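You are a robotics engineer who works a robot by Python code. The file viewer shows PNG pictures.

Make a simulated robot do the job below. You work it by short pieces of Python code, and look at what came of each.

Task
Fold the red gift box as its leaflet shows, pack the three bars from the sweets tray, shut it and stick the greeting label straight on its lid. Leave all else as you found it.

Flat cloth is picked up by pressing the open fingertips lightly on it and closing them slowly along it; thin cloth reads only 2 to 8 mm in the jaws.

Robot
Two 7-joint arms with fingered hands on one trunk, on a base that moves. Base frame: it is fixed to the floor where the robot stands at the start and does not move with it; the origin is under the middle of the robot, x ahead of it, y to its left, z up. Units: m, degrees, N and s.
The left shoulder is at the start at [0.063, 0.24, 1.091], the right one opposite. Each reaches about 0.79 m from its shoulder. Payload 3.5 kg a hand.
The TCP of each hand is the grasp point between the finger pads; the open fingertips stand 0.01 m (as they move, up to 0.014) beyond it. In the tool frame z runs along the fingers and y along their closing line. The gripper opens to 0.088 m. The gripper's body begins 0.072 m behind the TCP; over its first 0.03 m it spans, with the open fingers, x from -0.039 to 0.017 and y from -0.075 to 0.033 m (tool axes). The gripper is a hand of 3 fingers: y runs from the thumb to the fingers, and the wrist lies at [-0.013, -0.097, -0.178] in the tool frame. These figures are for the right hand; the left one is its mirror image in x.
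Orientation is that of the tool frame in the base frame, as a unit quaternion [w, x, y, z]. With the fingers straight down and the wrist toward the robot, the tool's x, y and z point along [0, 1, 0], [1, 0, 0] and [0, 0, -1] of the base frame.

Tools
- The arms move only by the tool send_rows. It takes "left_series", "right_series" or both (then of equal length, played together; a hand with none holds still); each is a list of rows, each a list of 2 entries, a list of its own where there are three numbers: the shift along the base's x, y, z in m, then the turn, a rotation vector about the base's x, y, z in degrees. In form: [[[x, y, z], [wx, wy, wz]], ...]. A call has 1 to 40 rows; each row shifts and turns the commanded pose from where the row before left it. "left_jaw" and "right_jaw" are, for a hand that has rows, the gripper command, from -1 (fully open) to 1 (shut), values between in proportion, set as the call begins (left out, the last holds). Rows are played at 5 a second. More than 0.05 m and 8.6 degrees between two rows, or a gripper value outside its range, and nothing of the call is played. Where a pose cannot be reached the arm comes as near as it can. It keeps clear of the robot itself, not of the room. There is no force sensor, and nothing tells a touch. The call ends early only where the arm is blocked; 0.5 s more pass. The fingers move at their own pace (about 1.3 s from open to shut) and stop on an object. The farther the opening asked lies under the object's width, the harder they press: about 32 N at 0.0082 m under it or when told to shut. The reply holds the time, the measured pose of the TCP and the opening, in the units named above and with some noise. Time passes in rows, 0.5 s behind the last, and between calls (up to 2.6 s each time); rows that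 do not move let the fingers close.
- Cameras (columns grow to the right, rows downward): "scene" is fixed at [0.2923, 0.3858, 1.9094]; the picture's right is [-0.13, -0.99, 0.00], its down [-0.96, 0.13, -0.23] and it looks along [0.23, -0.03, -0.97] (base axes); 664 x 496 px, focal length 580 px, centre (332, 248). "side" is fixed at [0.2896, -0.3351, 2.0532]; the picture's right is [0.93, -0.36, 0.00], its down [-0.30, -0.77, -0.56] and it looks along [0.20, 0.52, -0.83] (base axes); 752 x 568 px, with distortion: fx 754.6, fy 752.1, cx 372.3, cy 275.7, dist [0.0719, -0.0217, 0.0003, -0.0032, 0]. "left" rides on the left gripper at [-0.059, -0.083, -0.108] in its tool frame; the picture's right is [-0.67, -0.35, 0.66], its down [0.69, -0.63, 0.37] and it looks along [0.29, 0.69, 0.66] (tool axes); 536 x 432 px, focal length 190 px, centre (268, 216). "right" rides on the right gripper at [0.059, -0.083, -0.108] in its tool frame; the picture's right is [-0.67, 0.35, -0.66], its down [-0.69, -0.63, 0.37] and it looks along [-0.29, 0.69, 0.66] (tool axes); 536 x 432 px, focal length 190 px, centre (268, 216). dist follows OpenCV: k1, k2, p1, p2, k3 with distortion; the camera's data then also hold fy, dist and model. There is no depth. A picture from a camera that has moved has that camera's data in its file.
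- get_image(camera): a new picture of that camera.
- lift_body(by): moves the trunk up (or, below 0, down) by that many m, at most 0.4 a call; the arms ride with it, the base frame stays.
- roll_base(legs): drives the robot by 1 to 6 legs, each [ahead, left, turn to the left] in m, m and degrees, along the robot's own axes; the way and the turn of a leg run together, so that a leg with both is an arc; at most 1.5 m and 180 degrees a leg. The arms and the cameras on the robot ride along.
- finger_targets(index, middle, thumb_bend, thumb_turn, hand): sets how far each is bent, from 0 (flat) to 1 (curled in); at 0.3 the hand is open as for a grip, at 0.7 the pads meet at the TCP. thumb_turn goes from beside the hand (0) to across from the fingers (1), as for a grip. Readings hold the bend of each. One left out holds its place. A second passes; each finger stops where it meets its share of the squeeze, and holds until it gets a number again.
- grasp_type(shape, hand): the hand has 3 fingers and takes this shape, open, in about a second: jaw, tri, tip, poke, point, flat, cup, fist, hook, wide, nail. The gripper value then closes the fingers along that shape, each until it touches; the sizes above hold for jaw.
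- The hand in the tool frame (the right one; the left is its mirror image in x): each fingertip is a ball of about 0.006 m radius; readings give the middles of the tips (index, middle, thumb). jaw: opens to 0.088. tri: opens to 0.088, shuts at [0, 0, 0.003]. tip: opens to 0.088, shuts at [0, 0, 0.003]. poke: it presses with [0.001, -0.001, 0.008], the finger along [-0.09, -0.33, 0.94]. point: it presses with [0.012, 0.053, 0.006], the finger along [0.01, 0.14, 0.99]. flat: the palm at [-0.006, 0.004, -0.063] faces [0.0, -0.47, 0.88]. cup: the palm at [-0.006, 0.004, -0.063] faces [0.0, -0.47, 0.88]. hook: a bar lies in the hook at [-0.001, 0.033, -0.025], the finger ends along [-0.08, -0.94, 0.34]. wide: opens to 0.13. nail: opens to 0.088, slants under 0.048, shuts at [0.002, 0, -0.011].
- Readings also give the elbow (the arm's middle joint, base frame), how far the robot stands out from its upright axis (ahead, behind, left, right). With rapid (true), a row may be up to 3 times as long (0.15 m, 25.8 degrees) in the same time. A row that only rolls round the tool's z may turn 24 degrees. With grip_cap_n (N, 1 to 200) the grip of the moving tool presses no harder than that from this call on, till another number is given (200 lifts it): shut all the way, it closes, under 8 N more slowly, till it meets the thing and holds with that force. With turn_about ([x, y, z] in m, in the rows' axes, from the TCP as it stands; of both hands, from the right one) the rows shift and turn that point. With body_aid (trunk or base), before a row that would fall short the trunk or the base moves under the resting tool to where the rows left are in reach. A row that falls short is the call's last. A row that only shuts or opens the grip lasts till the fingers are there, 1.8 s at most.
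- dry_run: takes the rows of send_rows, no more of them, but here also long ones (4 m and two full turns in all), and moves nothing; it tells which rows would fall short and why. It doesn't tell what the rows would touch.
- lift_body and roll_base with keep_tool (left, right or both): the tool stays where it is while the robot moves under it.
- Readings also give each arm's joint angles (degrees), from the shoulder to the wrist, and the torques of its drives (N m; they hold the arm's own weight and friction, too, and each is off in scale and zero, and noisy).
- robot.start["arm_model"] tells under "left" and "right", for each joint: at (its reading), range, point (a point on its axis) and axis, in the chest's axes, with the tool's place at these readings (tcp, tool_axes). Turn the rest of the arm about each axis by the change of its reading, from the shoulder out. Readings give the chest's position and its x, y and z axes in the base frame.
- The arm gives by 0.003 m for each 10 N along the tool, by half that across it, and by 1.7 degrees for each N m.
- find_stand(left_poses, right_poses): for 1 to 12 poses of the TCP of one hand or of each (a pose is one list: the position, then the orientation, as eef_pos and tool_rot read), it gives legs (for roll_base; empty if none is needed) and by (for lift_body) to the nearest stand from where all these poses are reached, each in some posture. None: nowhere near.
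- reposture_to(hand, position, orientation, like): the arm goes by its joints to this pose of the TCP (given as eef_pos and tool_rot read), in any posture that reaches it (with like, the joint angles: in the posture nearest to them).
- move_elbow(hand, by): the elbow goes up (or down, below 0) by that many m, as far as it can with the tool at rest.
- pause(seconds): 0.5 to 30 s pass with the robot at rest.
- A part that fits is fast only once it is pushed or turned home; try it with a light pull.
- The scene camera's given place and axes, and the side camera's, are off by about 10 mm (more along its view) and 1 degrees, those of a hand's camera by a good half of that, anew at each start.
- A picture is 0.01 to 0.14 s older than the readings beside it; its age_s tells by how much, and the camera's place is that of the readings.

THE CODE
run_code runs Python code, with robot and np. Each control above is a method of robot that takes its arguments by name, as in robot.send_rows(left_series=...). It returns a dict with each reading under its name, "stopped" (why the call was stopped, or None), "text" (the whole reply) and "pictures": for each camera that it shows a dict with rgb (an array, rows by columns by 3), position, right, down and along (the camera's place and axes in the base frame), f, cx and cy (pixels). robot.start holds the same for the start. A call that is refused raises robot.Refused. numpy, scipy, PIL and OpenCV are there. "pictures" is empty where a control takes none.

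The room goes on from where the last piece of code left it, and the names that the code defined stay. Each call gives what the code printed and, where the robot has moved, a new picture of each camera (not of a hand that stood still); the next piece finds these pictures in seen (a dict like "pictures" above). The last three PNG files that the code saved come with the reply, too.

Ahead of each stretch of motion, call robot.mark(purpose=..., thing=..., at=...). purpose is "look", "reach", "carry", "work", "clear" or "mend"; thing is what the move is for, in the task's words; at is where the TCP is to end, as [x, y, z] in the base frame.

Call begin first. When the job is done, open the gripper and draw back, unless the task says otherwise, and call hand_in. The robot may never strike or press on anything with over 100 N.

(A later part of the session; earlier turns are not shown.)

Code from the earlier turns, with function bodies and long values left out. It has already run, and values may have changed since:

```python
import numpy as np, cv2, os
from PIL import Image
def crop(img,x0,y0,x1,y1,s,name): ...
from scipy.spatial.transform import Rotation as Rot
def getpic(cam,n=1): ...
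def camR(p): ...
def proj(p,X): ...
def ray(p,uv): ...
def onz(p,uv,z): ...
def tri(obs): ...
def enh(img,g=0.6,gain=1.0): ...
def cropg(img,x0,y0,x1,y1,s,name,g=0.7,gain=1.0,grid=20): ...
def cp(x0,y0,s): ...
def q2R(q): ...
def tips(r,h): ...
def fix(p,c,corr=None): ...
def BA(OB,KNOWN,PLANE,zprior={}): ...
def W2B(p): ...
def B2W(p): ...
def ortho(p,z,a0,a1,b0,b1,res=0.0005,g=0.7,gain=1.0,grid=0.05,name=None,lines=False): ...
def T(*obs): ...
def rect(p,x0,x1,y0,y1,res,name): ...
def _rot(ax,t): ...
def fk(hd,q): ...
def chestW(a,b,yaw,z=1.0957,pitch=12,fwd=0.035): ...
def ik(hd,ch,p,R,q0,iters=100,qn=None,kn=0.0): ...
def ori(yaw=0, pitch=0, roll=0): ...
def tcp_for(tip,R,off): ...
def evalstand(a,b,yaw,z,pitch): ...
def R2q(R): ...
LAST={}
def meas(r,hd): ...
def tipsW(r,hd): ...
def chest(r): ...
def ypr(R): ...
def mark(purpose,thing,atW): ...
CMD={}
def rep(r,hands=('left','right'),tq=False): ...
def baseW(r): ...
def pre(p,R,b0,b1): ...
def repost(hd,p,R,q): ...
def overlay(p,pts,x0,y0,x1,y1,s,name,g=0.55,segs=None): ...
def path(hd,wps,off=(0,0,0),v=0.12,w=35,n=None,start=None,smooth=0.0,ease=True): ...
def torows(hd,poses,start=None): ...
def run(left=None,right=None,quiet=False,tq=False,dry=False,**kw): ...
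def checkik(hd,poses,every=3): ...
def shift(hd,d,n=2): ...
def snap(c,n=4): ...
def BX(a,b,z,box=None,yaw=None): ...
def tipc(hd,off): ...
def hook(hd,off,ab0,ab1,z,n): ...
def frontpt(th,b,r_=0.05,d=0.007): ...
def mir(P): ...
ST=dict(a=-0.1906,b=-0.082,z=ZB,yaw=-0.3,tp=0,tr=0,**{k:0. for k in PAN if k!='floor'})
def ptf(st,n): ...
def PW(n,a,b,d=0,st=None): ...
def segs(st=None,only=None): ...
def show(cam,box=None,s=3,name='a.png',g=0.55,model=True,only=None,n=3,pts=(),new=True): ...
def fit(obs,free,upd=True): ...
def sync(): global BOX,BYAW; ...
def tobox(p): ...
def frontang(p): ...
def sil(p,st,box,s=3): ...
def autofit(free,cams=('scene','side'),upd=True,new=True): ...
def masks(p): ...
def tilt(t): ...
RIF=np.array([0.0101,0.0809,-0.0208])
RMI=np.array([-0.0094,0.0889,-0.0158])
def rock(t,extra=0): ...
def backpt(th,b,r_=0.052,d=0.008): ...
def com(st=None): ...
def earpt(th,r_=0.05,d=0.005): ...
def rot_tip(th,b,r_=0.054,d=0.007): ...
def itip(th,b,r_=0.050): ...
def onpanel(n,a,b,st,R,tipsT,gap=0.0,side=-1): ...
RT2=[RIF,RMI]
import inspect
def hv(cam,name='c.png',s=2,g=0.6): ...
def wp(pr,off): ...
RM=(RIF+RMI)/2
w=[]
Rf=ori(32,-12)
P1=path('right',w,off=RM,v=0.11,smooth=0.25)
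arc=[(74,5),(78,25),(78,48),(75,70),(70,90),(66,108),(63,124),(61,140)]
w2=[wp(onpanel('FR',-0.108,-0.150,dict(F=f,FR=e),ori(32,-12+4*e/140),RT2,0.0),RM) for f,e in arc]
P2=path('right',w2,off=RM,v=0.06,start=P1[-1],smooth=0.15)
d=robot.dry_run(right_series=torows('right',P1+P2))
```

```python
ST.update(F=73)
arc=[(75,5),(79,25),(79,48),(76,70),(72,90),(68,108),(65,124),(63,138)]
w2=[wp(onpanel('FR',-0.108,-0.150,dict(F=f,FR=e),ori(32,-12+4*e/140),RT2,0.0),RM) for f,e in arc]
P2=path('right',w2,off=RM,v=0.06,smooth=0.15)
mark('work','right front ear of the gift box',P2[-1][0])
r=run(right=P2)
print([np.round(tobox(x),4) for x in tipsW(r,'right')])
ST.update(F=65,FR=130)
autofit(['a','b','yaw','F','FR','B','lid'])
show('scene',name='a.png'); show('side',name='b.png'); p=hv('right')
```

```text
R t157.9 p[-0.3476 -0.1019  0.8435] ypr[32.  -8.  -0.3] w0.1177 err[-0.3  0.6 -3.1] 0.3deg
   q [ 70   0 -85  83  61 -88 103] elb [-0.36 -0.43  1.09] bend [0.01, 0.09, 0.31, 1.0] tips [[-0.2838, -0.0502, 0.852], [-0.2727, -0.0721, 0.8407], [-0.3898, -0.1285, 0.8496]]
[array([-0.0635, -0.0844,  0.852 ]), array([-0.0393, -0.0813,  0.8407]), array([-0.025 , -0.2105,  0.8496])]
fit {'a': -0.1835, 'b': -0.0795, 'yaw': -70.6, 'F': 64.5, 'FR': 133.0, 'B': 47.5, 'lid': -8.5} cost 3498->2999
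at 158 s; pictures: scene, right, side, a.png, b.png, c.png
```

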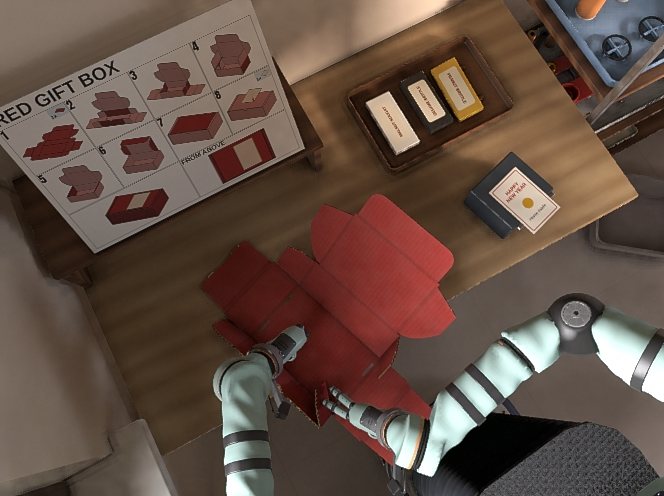

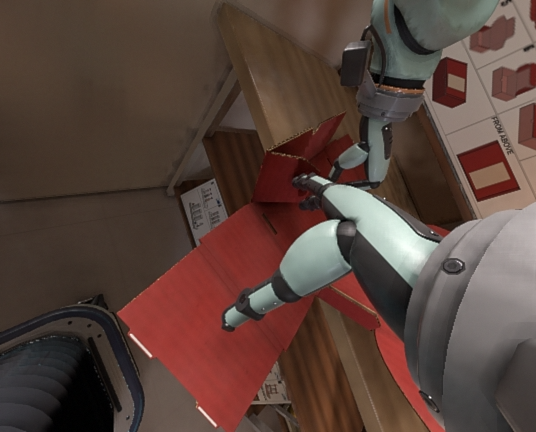

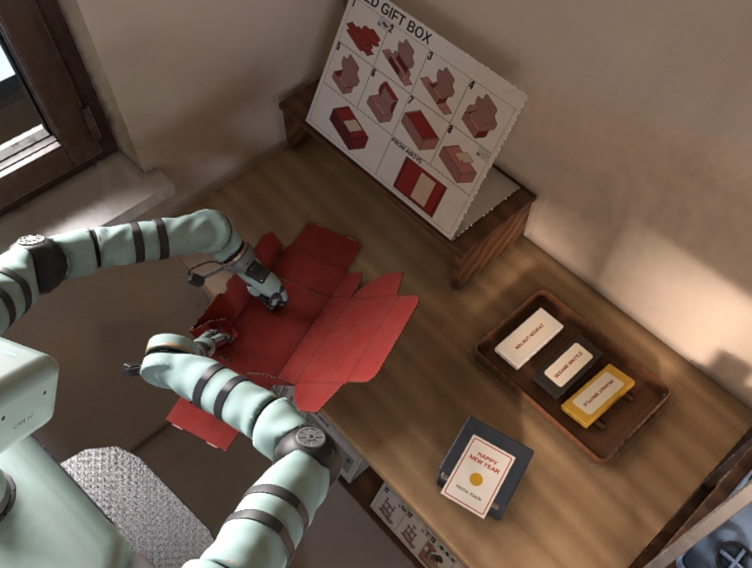

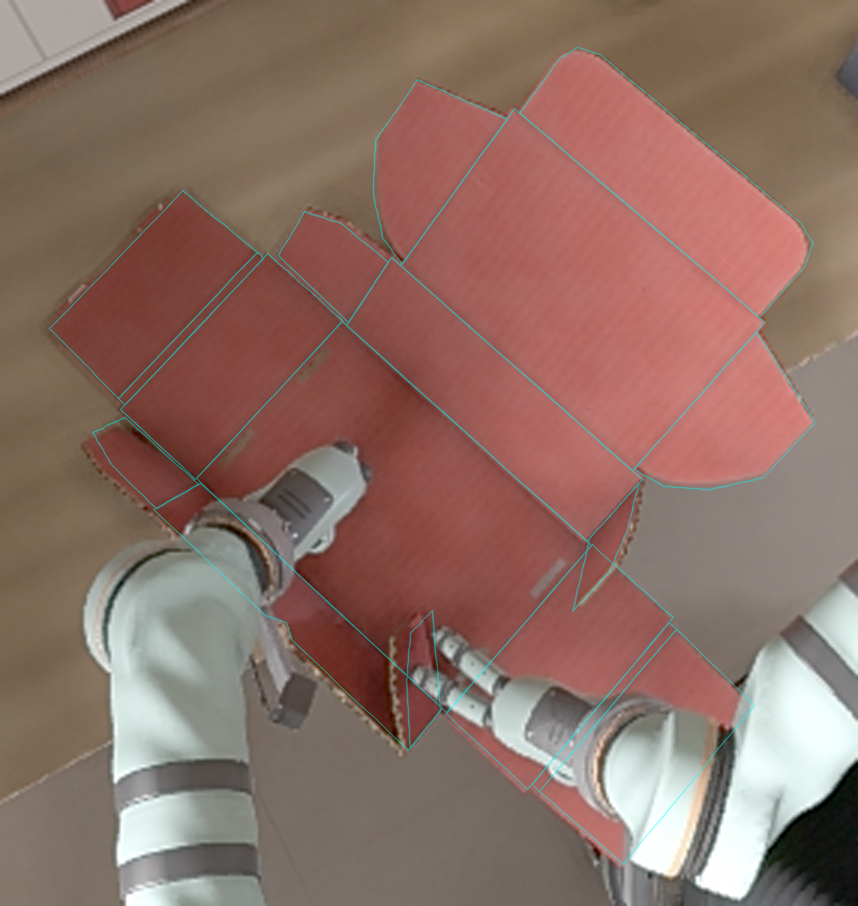

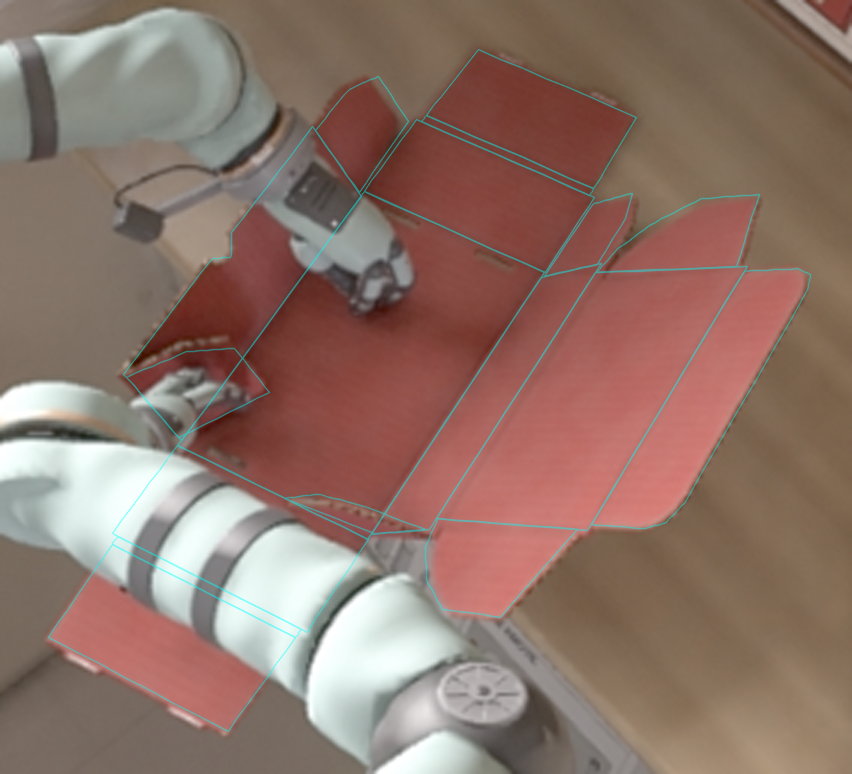

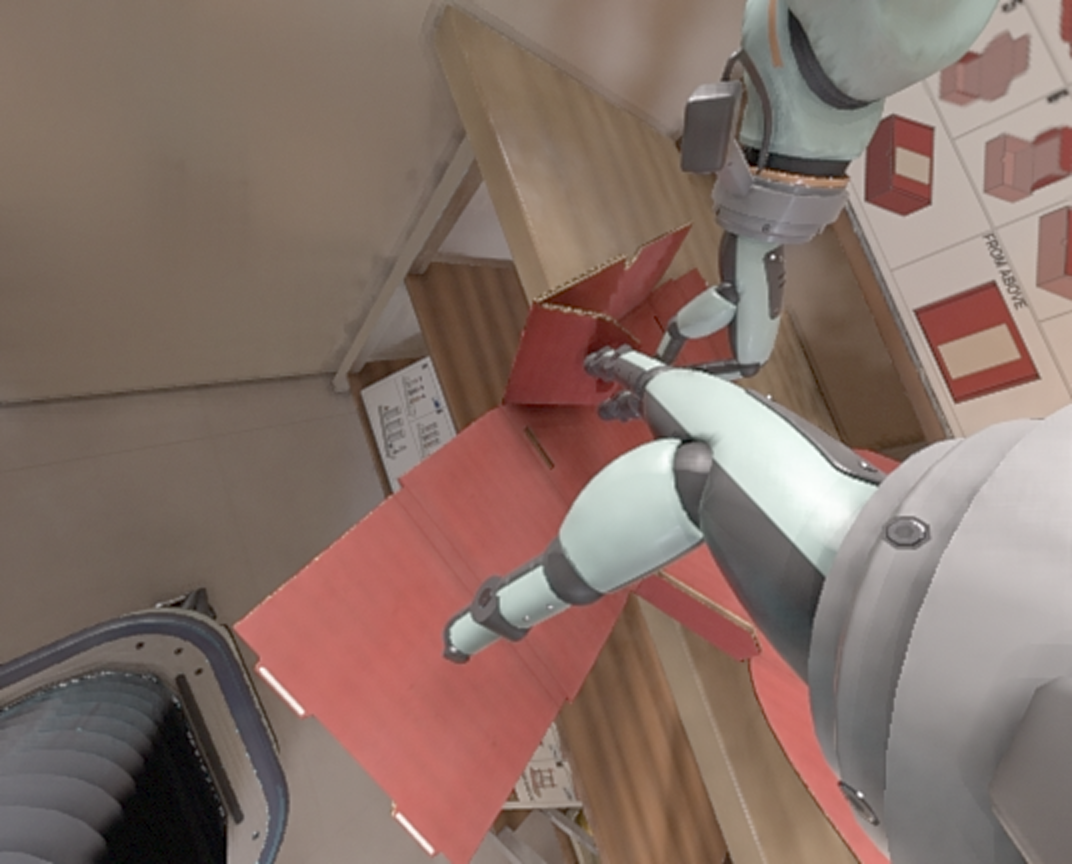

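```python
p=snap('right',3)
a=show('right',box=(200,120,400,300),s=5,name='a.png',only=['F','FR','floor','OR','BR'])
w=[wp(onpanel('FR',-0.108,-0.150,dict(F=68,FR=100),ori(32,-8),RT2,0.003),RM),
   wp(onpanel('FR',-0.108,-0.155,dict(F=70,FR=68),ori(38,-6),RT2,0.010),RM),
   (BX(0.035,-0.185,0.845),ori(58,8)),(BX(0.090,-0.235,0.822),ori(72,20)),(BX(0.092,-0.248,0.782),ori(75,24))]
P1=path('right',w,off=RM,v=0.12,w=30,smooth=0.25)
def side(o,r_,k='R'): return {'O'+k:o,'S'+k:r_,'I'+k:r_}
w2=[(BX(0.040,-0.215,0.778),ori(75,24))]
for (o,r_,a_,y_,p_) in [(6,3,0.040,75,24),(16,7,0.037,73,24),(28,12,0.034,68,22),(48,15,0.028,56,18),(72,19,0.018,40,12),(84,25,0.008,28,5)]:
    w2.append(wp(onpanel('IR',a_,-0.183-0.040,side(o,r_),ori(y_,p_),RT2,0.0),RM))
print([np.round(tobox(x[0]),3) for x in w2])
P2=path('right',w2,off=RM,v=0.08,w=25,start=P1[-1],smooth=0.2)
print(len(P1),len(P2)); checkik('right',P1); checkik('right',P1+P2)
def dry(hd,P):
    st=P[::max(1,int(np.ceil(len(P)/38)))]+[P[-1]]
    d=robot.dry_run(**{hd+'_series':torows(hd,st)}); print(d['text'][:900])
dry('right',P1+P2)
print('wrist',[np.round(p+R@np.array([-0.013,-0.097,-0.178]),3) for p,R in (P1+P2)[::5]])
print('thumb',[np.round(p+R@np.array([0,-0.05,0]),3) for p,R in (P1+P2)[::5]])
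print('cam',[np.round(p+R@np.array([0.059,-0.083,-0.108]),3) for p,R in (P1+P2)[::5]])
```

```text
[array([ 0.04 , -0.215,  0.778]), array([ 0.04 , -0.224,  0.809]), array([ 0.037, -0.221,  0.832]), array([ 0.034, -0.21 ,  0.86 ]), array([ 0.028, -0.182,  0.894]), array([ 0.018, -0.13 ,  0.915]), array([ 0.008, -0.096,  0.913])]
16 23
right ik err 0.0001 margin 24 [ 70.   1. -85.  86.  61. -90. 105.] end [ 33.  45. -89. 102. -60. -12. 105.] elbow [-0.46 -0.71  1.02]
right ik err 0.0001 margin 22 [ 57.  32. -96. 122.  11. -70.  99.] end [  56.   10.  -77.  106.   45. -107.  111.] elbow [-0.38 -0.5   1.04]
every row is in reach
right fingertips at the last pose, as now bent (base frame): [[0.294, 0.349, 0.912], [0.316, 0.335, 0.902], [0.218, 0.246, 0.88]]
wrist [array([-0.41 , -0.159,  1.037]), array([-0.458, -0.243,  1.014]), array([-0.439, -0.409,  0.945]), array([-0.434, -0.476,  0.854]), array([-0.422, -0.426,  0.852]), array([-0.436, -0.41 ,  0.911]), array([-0.459, -0.349,  0.994]), array([-0.449, -0.263,  1.042])]
thumb [array([-0.399, -0.136,  0.854]), array([-0.438, -0.204,  0.835]), array([-0.414, -0.323,  0.783]), array([-0.416, -0.361,  0.71 ]), array([-0.405, -0.311,  0.708]), array([-0.413, -0.297,  0.767]), array([-0.412, -0.263,  0.838]), array([-0.395, -0.208,  0.874])]
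cam [array([-0.445, -0.096,  0.966]), array([-0.5  , -0.183,  0.945]), array([-0.492, -0.35 ,  0.881]), array([-0.493, -0.417,  0.796]), array([-0.481, -0.367,  0.793]), array([-0.491, -0.349,  0.853]), array([-0.497, -0.279,  0.932]), array([-0.471, -0.19 ,  0.976])]
at 158 s; pictures: scene, side, a.png
```

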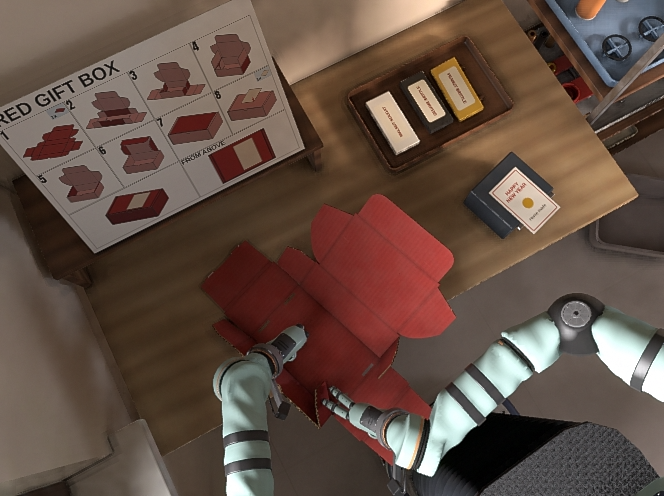

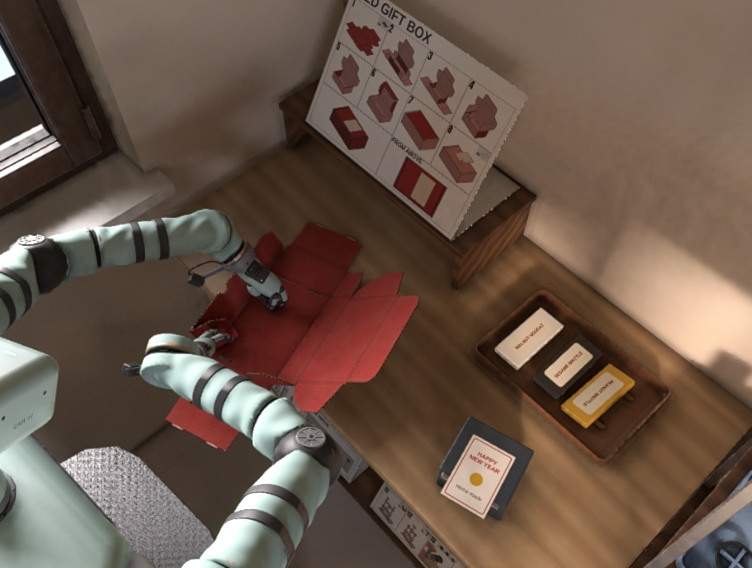

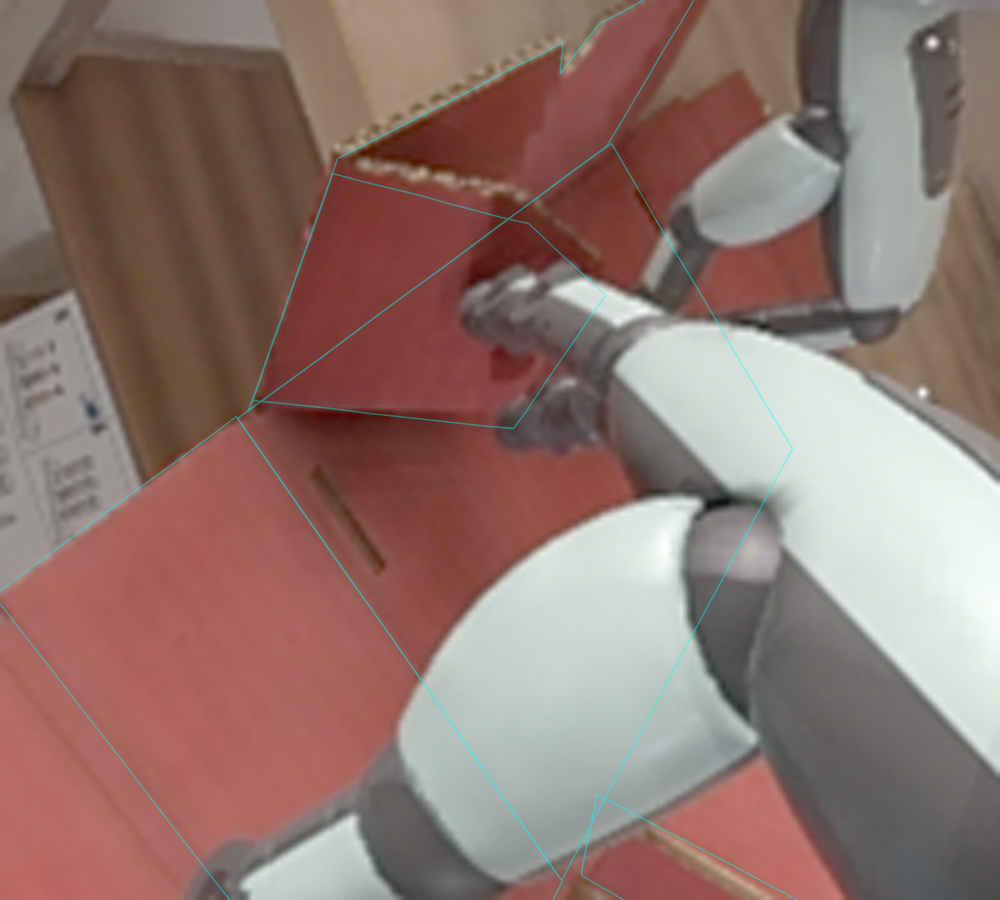

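```python
mark('reach','right side wall of the gift box',P1[-1][0])
r=run(right=P1)
ST.update(F=68,FR=76)
autofit(['a','b','yaw','F','FR','B','lid','BR'])
show('scene',name='a.png'); show('side',name='b.png'); show('right',box=(0,0,536,432),s=2,name='c.png')
print([np.round(tobox(x),4) for x in tipsW(r,'right')])
```

```text
R t161.7 p[-0.4033 -0.315   0.7294] ypr[74.9 24.1 -0.1] w0.1181 err[ 1.2  1.7 -1.4] 0.2deg
   q [ 35  45 -92 102 -64 -15 111] elb [-0.45 -0.7   1.02] bend [0.0, 0.01, 0.31, 1.0] tips [[-0.3955, -0.2493, 0.7818], [-0.3756, -0.2453, 0.7799], [-0.415, -0.359, 0.708]]
fit {'a': -0.1835, 'b': -0.0795, 'yaw': -70.6, 'F': 64.5, 'FR': 78.0, 'B': 47.5, 'lid': -8.5, 'BR': 72.0} cost 2824->2619
[array([ 0.0895, -0.2565,  0.7818]), array([ 0.0924, -0.2364,  0.7799]), array([ 0.1865, -0.3113,  0.708 ])]
at 162 s; pictures: scene, right, side, a.png, b.png, c.png
```

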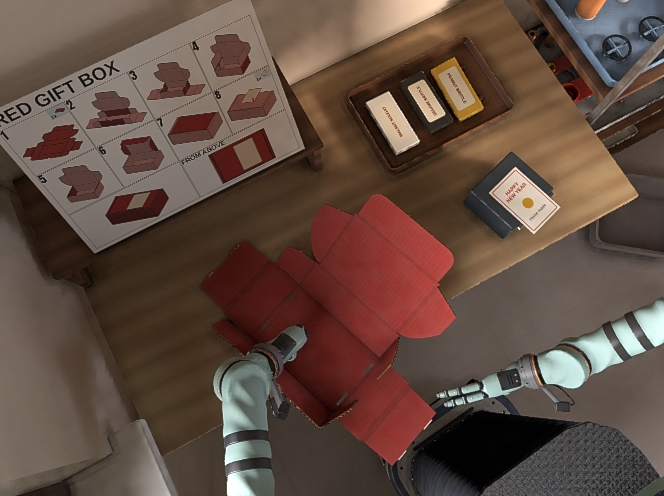

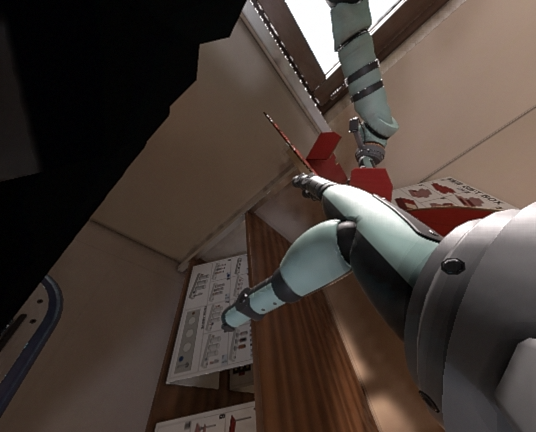

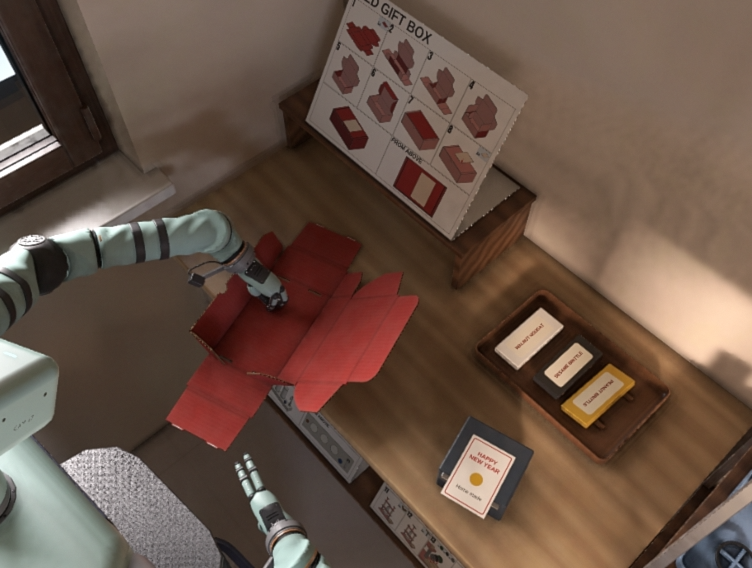

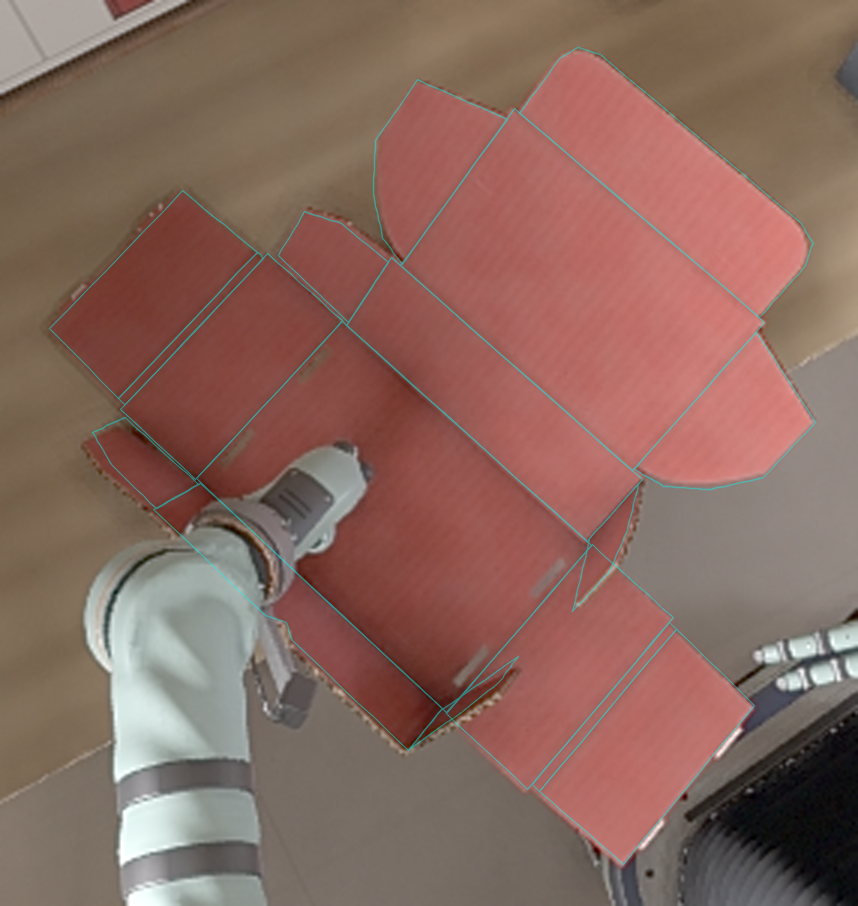

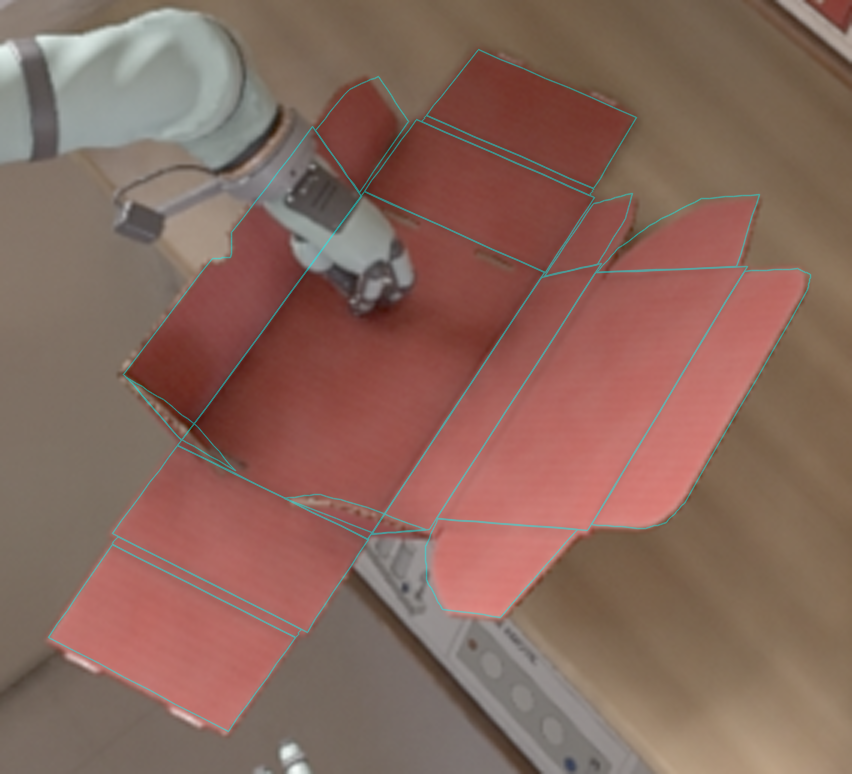

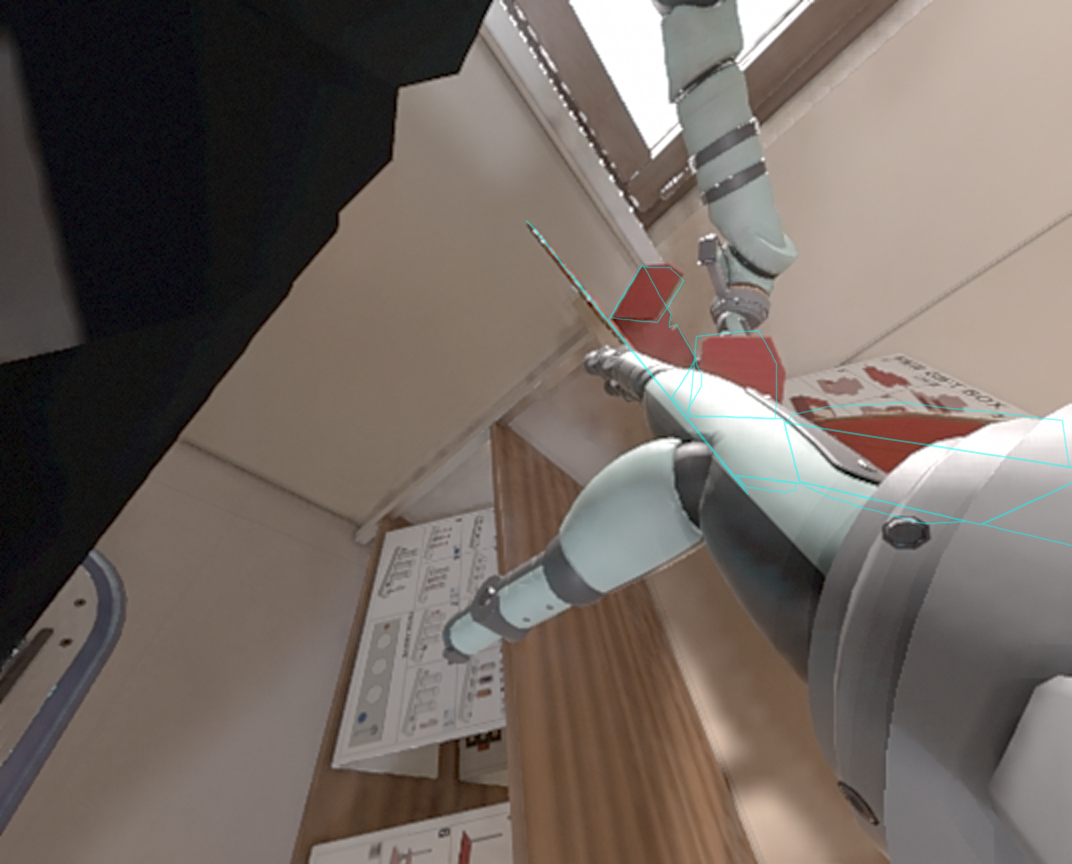

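```python
w2=[(BX(0.040,-0.215,0.778),ori(75,24))]
for (o,r_,a_,y_,p_) in [(6,3,0.040,75,24),(16,7,0.037,73,24),(28,12,0.034,68,22),(48,15,0.028,56,18),(72,19,0.018,42,12),(82,24,0.010,32,6)]:
    w2.append(wp(onpanel('IR',a_,-0.183-0.040,side(o,r_),ori(y_,p_),RT2,0.0),RM))
P2=path('right',w2,off=RM,v=0.08,w=25,smooth=0.2)
mark('work','right side wall of the gift box',P2[-1][0])
r=run(right=P2,tq=True)
print([np.round(tobox(x),4) for x in tipsW(r,'right')])
ST.update(side(82,24))
autofit(['a','b','yaw','F','B','OR','SR','IR'])
show('scene',name='a.png'); show('side',name='b.png'); show('right',box=(100,40,460,330),s=3,name='c.png')
```

```text
R t166.7 p[-0.3475 -0.167   0.8846] ypr[31.8  6.1 -0.1] w0.1177 err[-1.8 -0.3 -2.8] 0.3deg
   q [  58   14  -80  110   44 -103  110] elb [-0.36 -0.52  1.05] bend [0.01, 0.04, 0.31, 1.0] tips [[-0.2883, -0.1163, 0.9126], [-0.2786, -0.123, 0.9052], [-0.3898, -0.1935, 0.8784]]
   tq [7.1, 0.17, 4.41, 1.22, -0.74, 0.05, 0.06]
[array([-2.000e-04, -1.111e-01,  9.126e-01]), array([ 0.0093, -0.1041,  0.9052]), array([ 0.0388, -0.2325,  0.8784])]
fit {'a': -0.1825, 'b': -0.0793, 'yaw': -70.4, 'F': 64.5, 'B': 47.5, 'OR': 92.0, 'SR': 25.5, 'IR': 25.0} cost 3237->2964
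at 167 s; pictures: scene, right, side, a.png, b.png, c.png
```

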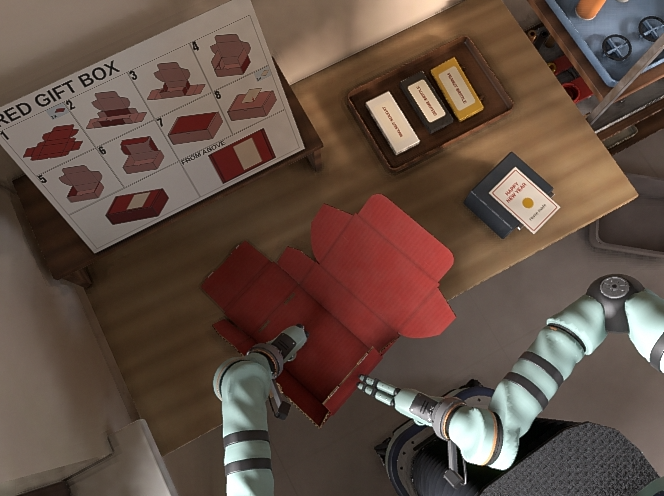

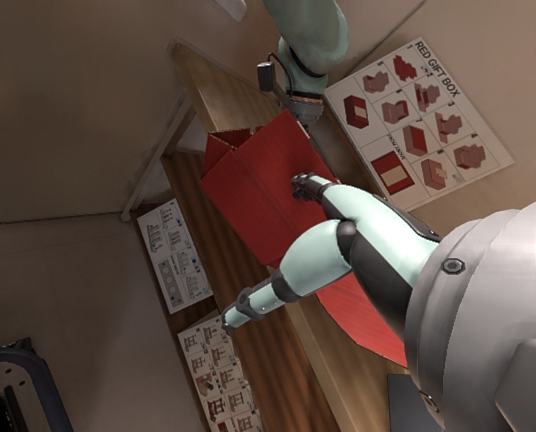

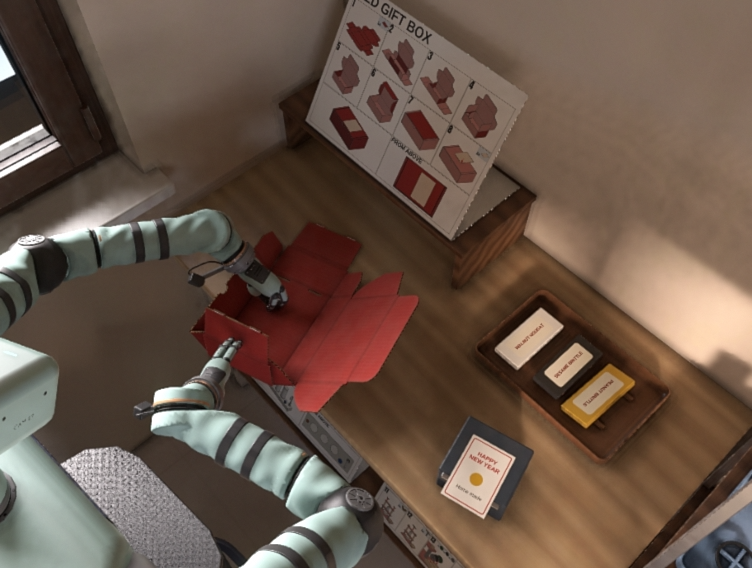

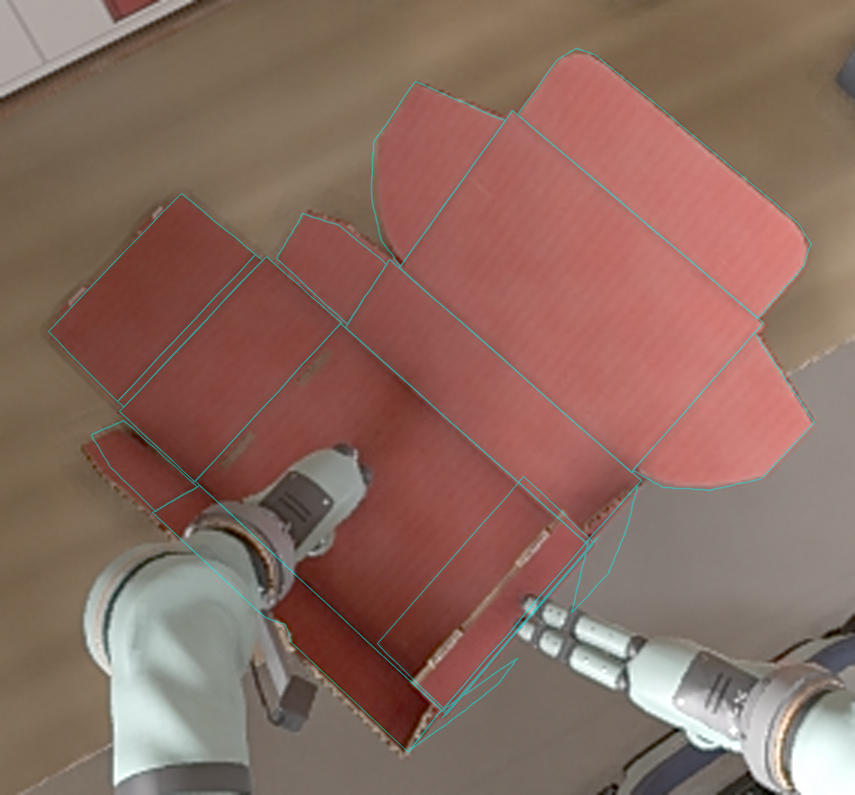

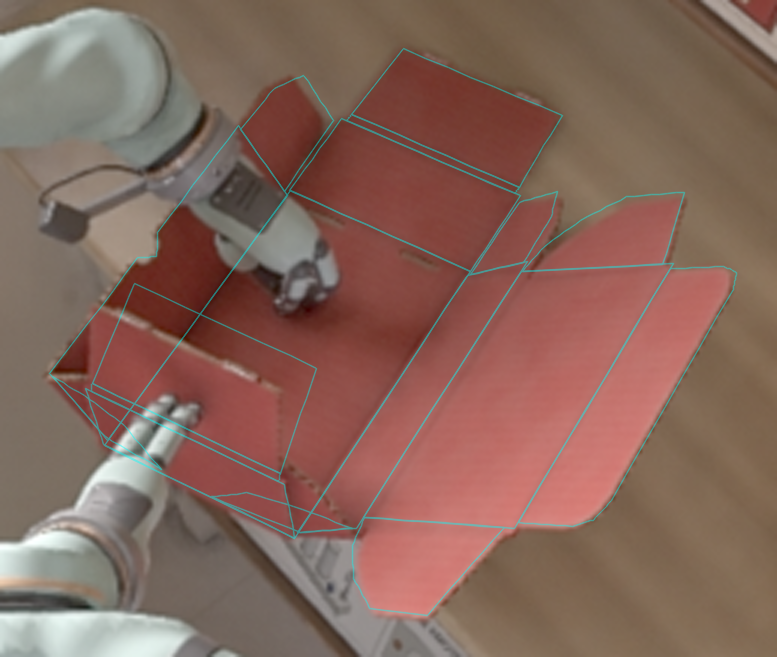

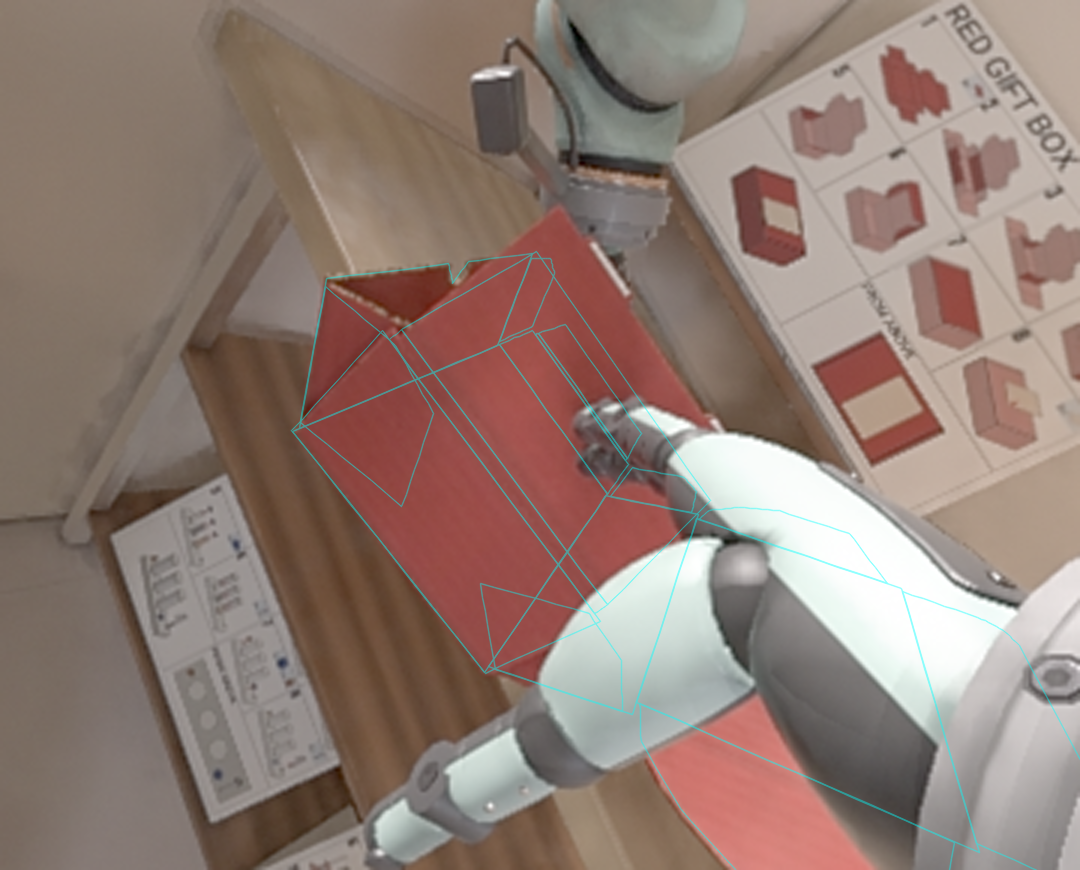

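```python
fit([('side',(91,306),'IR',-0.0633,-0.2495),('side',(279,388),'IR',0.0633,-0.2495),('right',(556,207),'IR',-0.0633,-0.2495),('scene',(414,679),'IR',-0.0633,-0.2495),('scene',(563,513),'IR',0.0633,-0.2495),('right',(400,332),'OR',-0.07,-0.177)],['OR','IR'],upd=False)
ST.update(SR=1)
fit([('side',(91,306),'IR',-0.0633,-0.2495),('side',(279,388),'IR',0.0633,-0.2495),('right',(556,207),'IR',-0.0633,-0.2495),('scene',(414,679),'IR',-0.0633,-0.2495),('scene',(563,513),'IR',0.0633,-0.2495),('right',(400,332),'OR',-0.07,-0.177)],['OR','IR'])
ST.update(FR=98,BR=98)
show('left',box=(0,0,536,432),s=2,name='a.png',only=['F','FR','BR','B','floor','OR','IR'])
show('right',box=(170,90,370,290),s=5,name='c.png',only=['F','FR','OR','IR','SR'])
show('side',box=(180,290,330,420),s=6,name='b.png',model=False)
```

```text
{'OR': 103.2, 'IR': -32.3} res [ 1.9 -1.2  1.3  0.6 -1.5 -0.4  0.9  0.9  1.1 -1.1 -0.3 -1.3]
{'OR': 104.3, 'IR': -8.3} res [ 1.7 -1.4  1.2  0.5 -1.  -1.   1.   1.   1.2 -1.1  0.1 -1.3]
at 167 s; pictures: a.png, c.png, b.png
```

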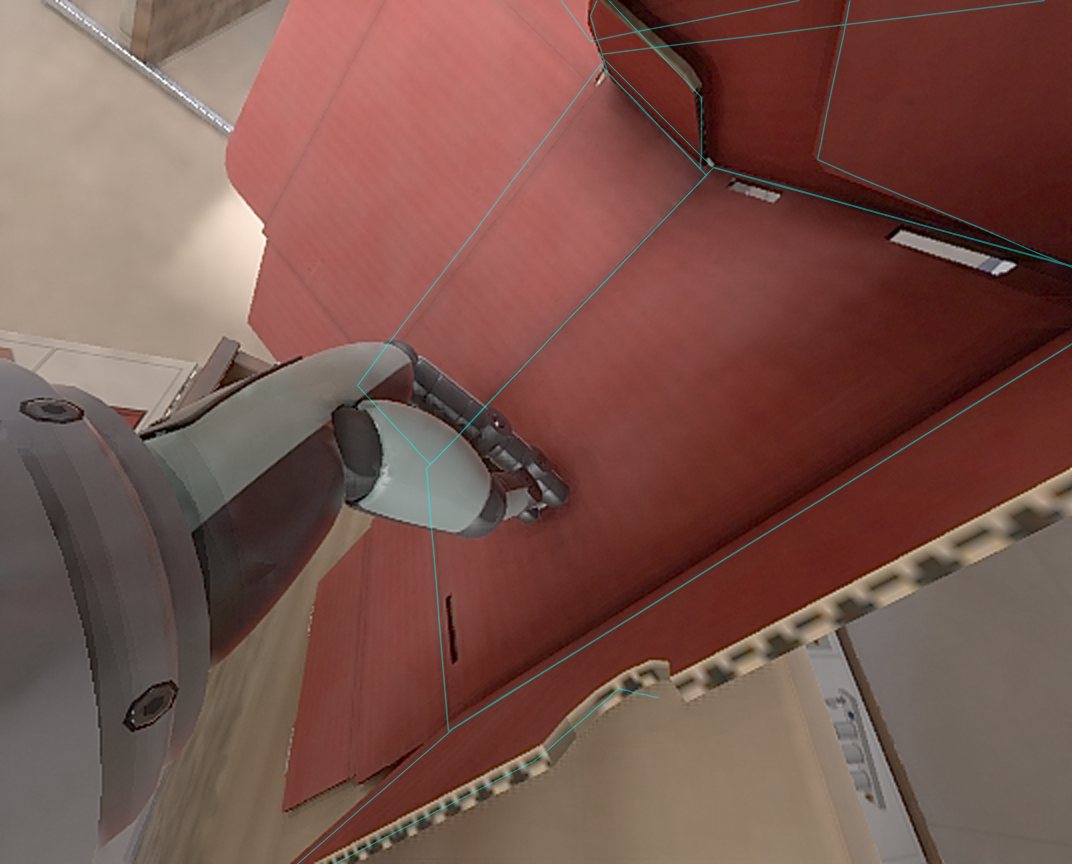

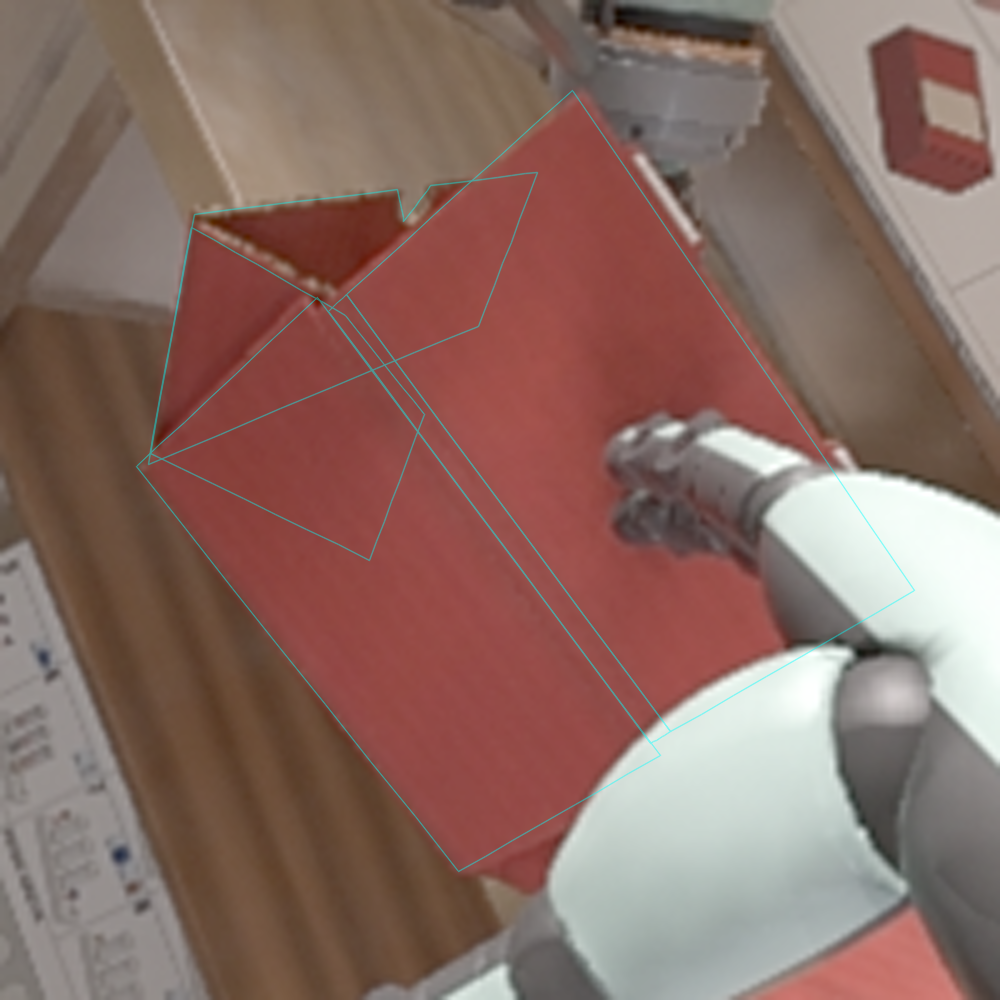

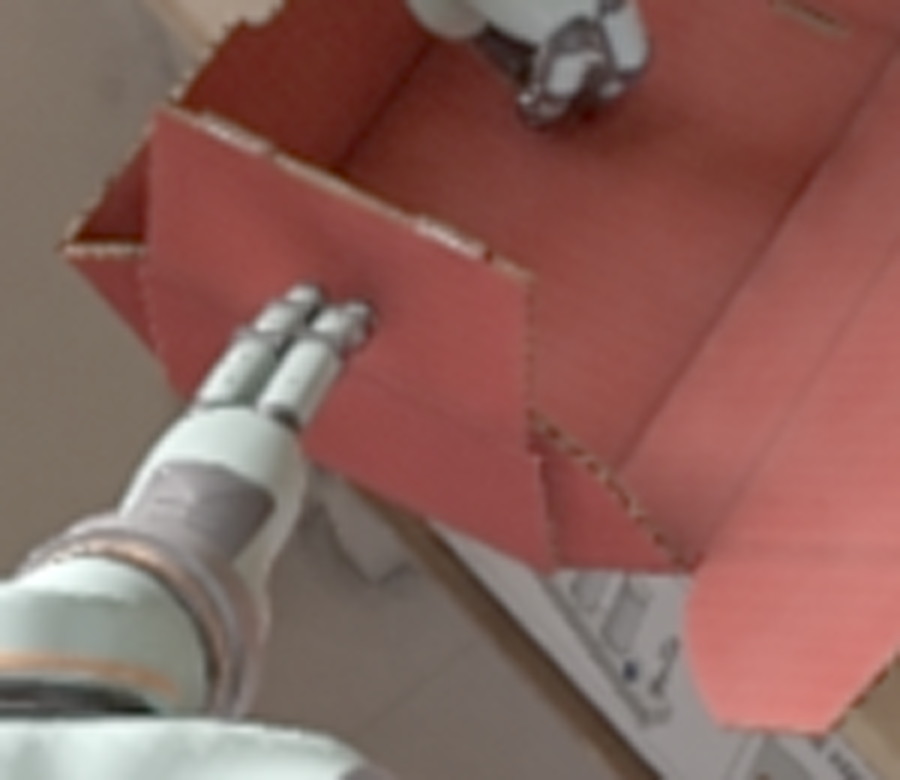

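```python
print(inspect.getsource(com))
keep=dict(ST); ST.update(OR=49,SR=0,IR=-3,FR=76,BR=73); print('com',com())
def yawR(y): return Rot.from_euler('z',y,degrees=True).as_matrix()
# right: ease the panel back, go to wait pose
Pr=path('right',[(BX(0.015,-0.145,0.925),ori(38,4)),(BX(0.03,-0.18,0.955),ori(48,0)),(np.array([-0.29,-0.23,1.01]),ori(65,0))],off=RM,v=0.12,smooth=0.2)
Rl=ori(-70,12)
pF=PW('F',-0.0695-0.040,0.0,-0.001)
print(np.round(tobox(pF),4))
Pl=path('left',[(CMD['left'][0]+[0,0,0.03],None),(BX(-0.045,0.02,0.885),ori(-68,7)),(pF-0.052*Rl[:,2],Rl),(pF,Rl)],v=0.10,smooth=0.2)
print(len(Pr),len(Pl)); checkik('right',Pr); checkik('left',Pl)
print('wrist',[np.round(p+R@np.array([0.013,-0.097,-0.178]),3) for p,R in Pl[::3]+[Pl[-1]]])
print(np.round(Pr[-1][0],3))
```

```text
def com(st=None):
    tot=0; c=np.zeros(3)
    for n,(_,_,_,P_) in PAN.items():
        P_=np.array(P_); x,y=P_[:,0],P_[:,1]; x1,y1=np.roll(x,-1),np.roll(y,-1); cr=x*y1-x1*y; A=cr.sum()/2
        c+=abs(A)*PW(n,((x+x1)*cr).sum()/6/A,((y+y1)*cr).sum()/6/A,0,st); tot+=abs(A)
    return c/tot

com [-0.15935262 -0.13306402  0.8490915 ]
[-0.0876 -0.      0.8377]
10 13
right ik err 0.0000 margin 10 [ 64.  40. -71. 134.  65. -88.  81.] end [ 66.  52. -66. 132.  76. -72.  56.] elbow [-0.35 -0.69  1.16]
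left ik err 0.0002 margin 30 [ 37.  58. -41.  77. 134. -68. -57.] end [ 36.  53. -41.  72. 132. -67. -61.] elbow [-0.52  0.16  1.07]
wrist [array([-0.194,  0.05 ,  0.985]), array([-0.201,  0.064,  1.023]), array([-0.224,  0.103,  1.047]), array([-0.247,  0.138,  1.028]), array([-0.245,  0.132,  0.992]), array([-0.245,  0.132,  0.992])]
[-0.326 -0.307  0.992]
at 167 s; pictures: none, as the robot has not moved
```

```python
Pr=path('right',[(BX(0.015,-0.145,0.925),ori(38,4)),(BX(0.03,-0.18,0.955),ori(46,0)),(np.array([-0.27,-0.22,0.995]),ori(55,0))],off=RM,v=0.11,smooth=0.2)
mark('clear','right side wall of the gift box',Pr[-1][0])
r=run(right=Pr[:6],quiet=True)
mark('reach','front wall of the gift box',pF)
r=run(left=Pl,right=Pr[6:],left_jaw=0.0,right_jaw=0.1)
autofit(['a','b','yaw','F','B','OR','IR','lid'])
show('scene',name='a.png'); show('side',name='b.png'); show('left',box=(0,0,536,432),s=2,name='c.png',only=['F','FR','BR','B','floor','OR','IR'])
print([np.round(tobox(x),4) for x in tipsW(r,'left')])
```

```text
L t172.1 p[-0.2127  0.0037  0.8395] ypr[-70.1  11.7  -0.1] w0.0424 err[-0.8  0.4  1.8] 0.3deg
   q [ 36  54 -41  74 131 -66 -60] elb [-0.52  0.17  1.07] bend [0.5, 0.5, 0.51, 1.0] tips [[-0.2076, -0.0246, 0.8419], [-0.1948, -0.0194, 0.8426], [-0.2223, 0.0291, 0.8309]]
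R t172.1 p[-0.3186 -0.2882  0.9734] ypr[54.9  0.2  0.1] w0.0391 err[-0.2  1.6 -3.3] 0.3deg
   q [ 64  46 -68 131  69 -81  72] elb [-0.35 -0.66  1.14] bend [0.52, 0.52, 0.53, 1.0] tips [[-0.3079, -0.2644, 0.9706], [-0.2966, -0.2723, 0.9697], [-0.3345, -0.3092, 0.9696]]
fit {'a': -0.1835, 'b': -0.0793, 'yaw': -70.4, 'F': 64.5, 'B': 47.5, 'OR': 49.0, 'IR': -4.5, 'lid': -8.5} cost 2268->2113
[array([-0.0596, -0.0043,  0.8419]), array([-0.0602,  0.0095,  0.8426]), array([-1.151e-01, -2.000e-04,  8.309e-01])]
at 172 s; pictures: scene, right, left, side, a.png, b.png, c.png
```

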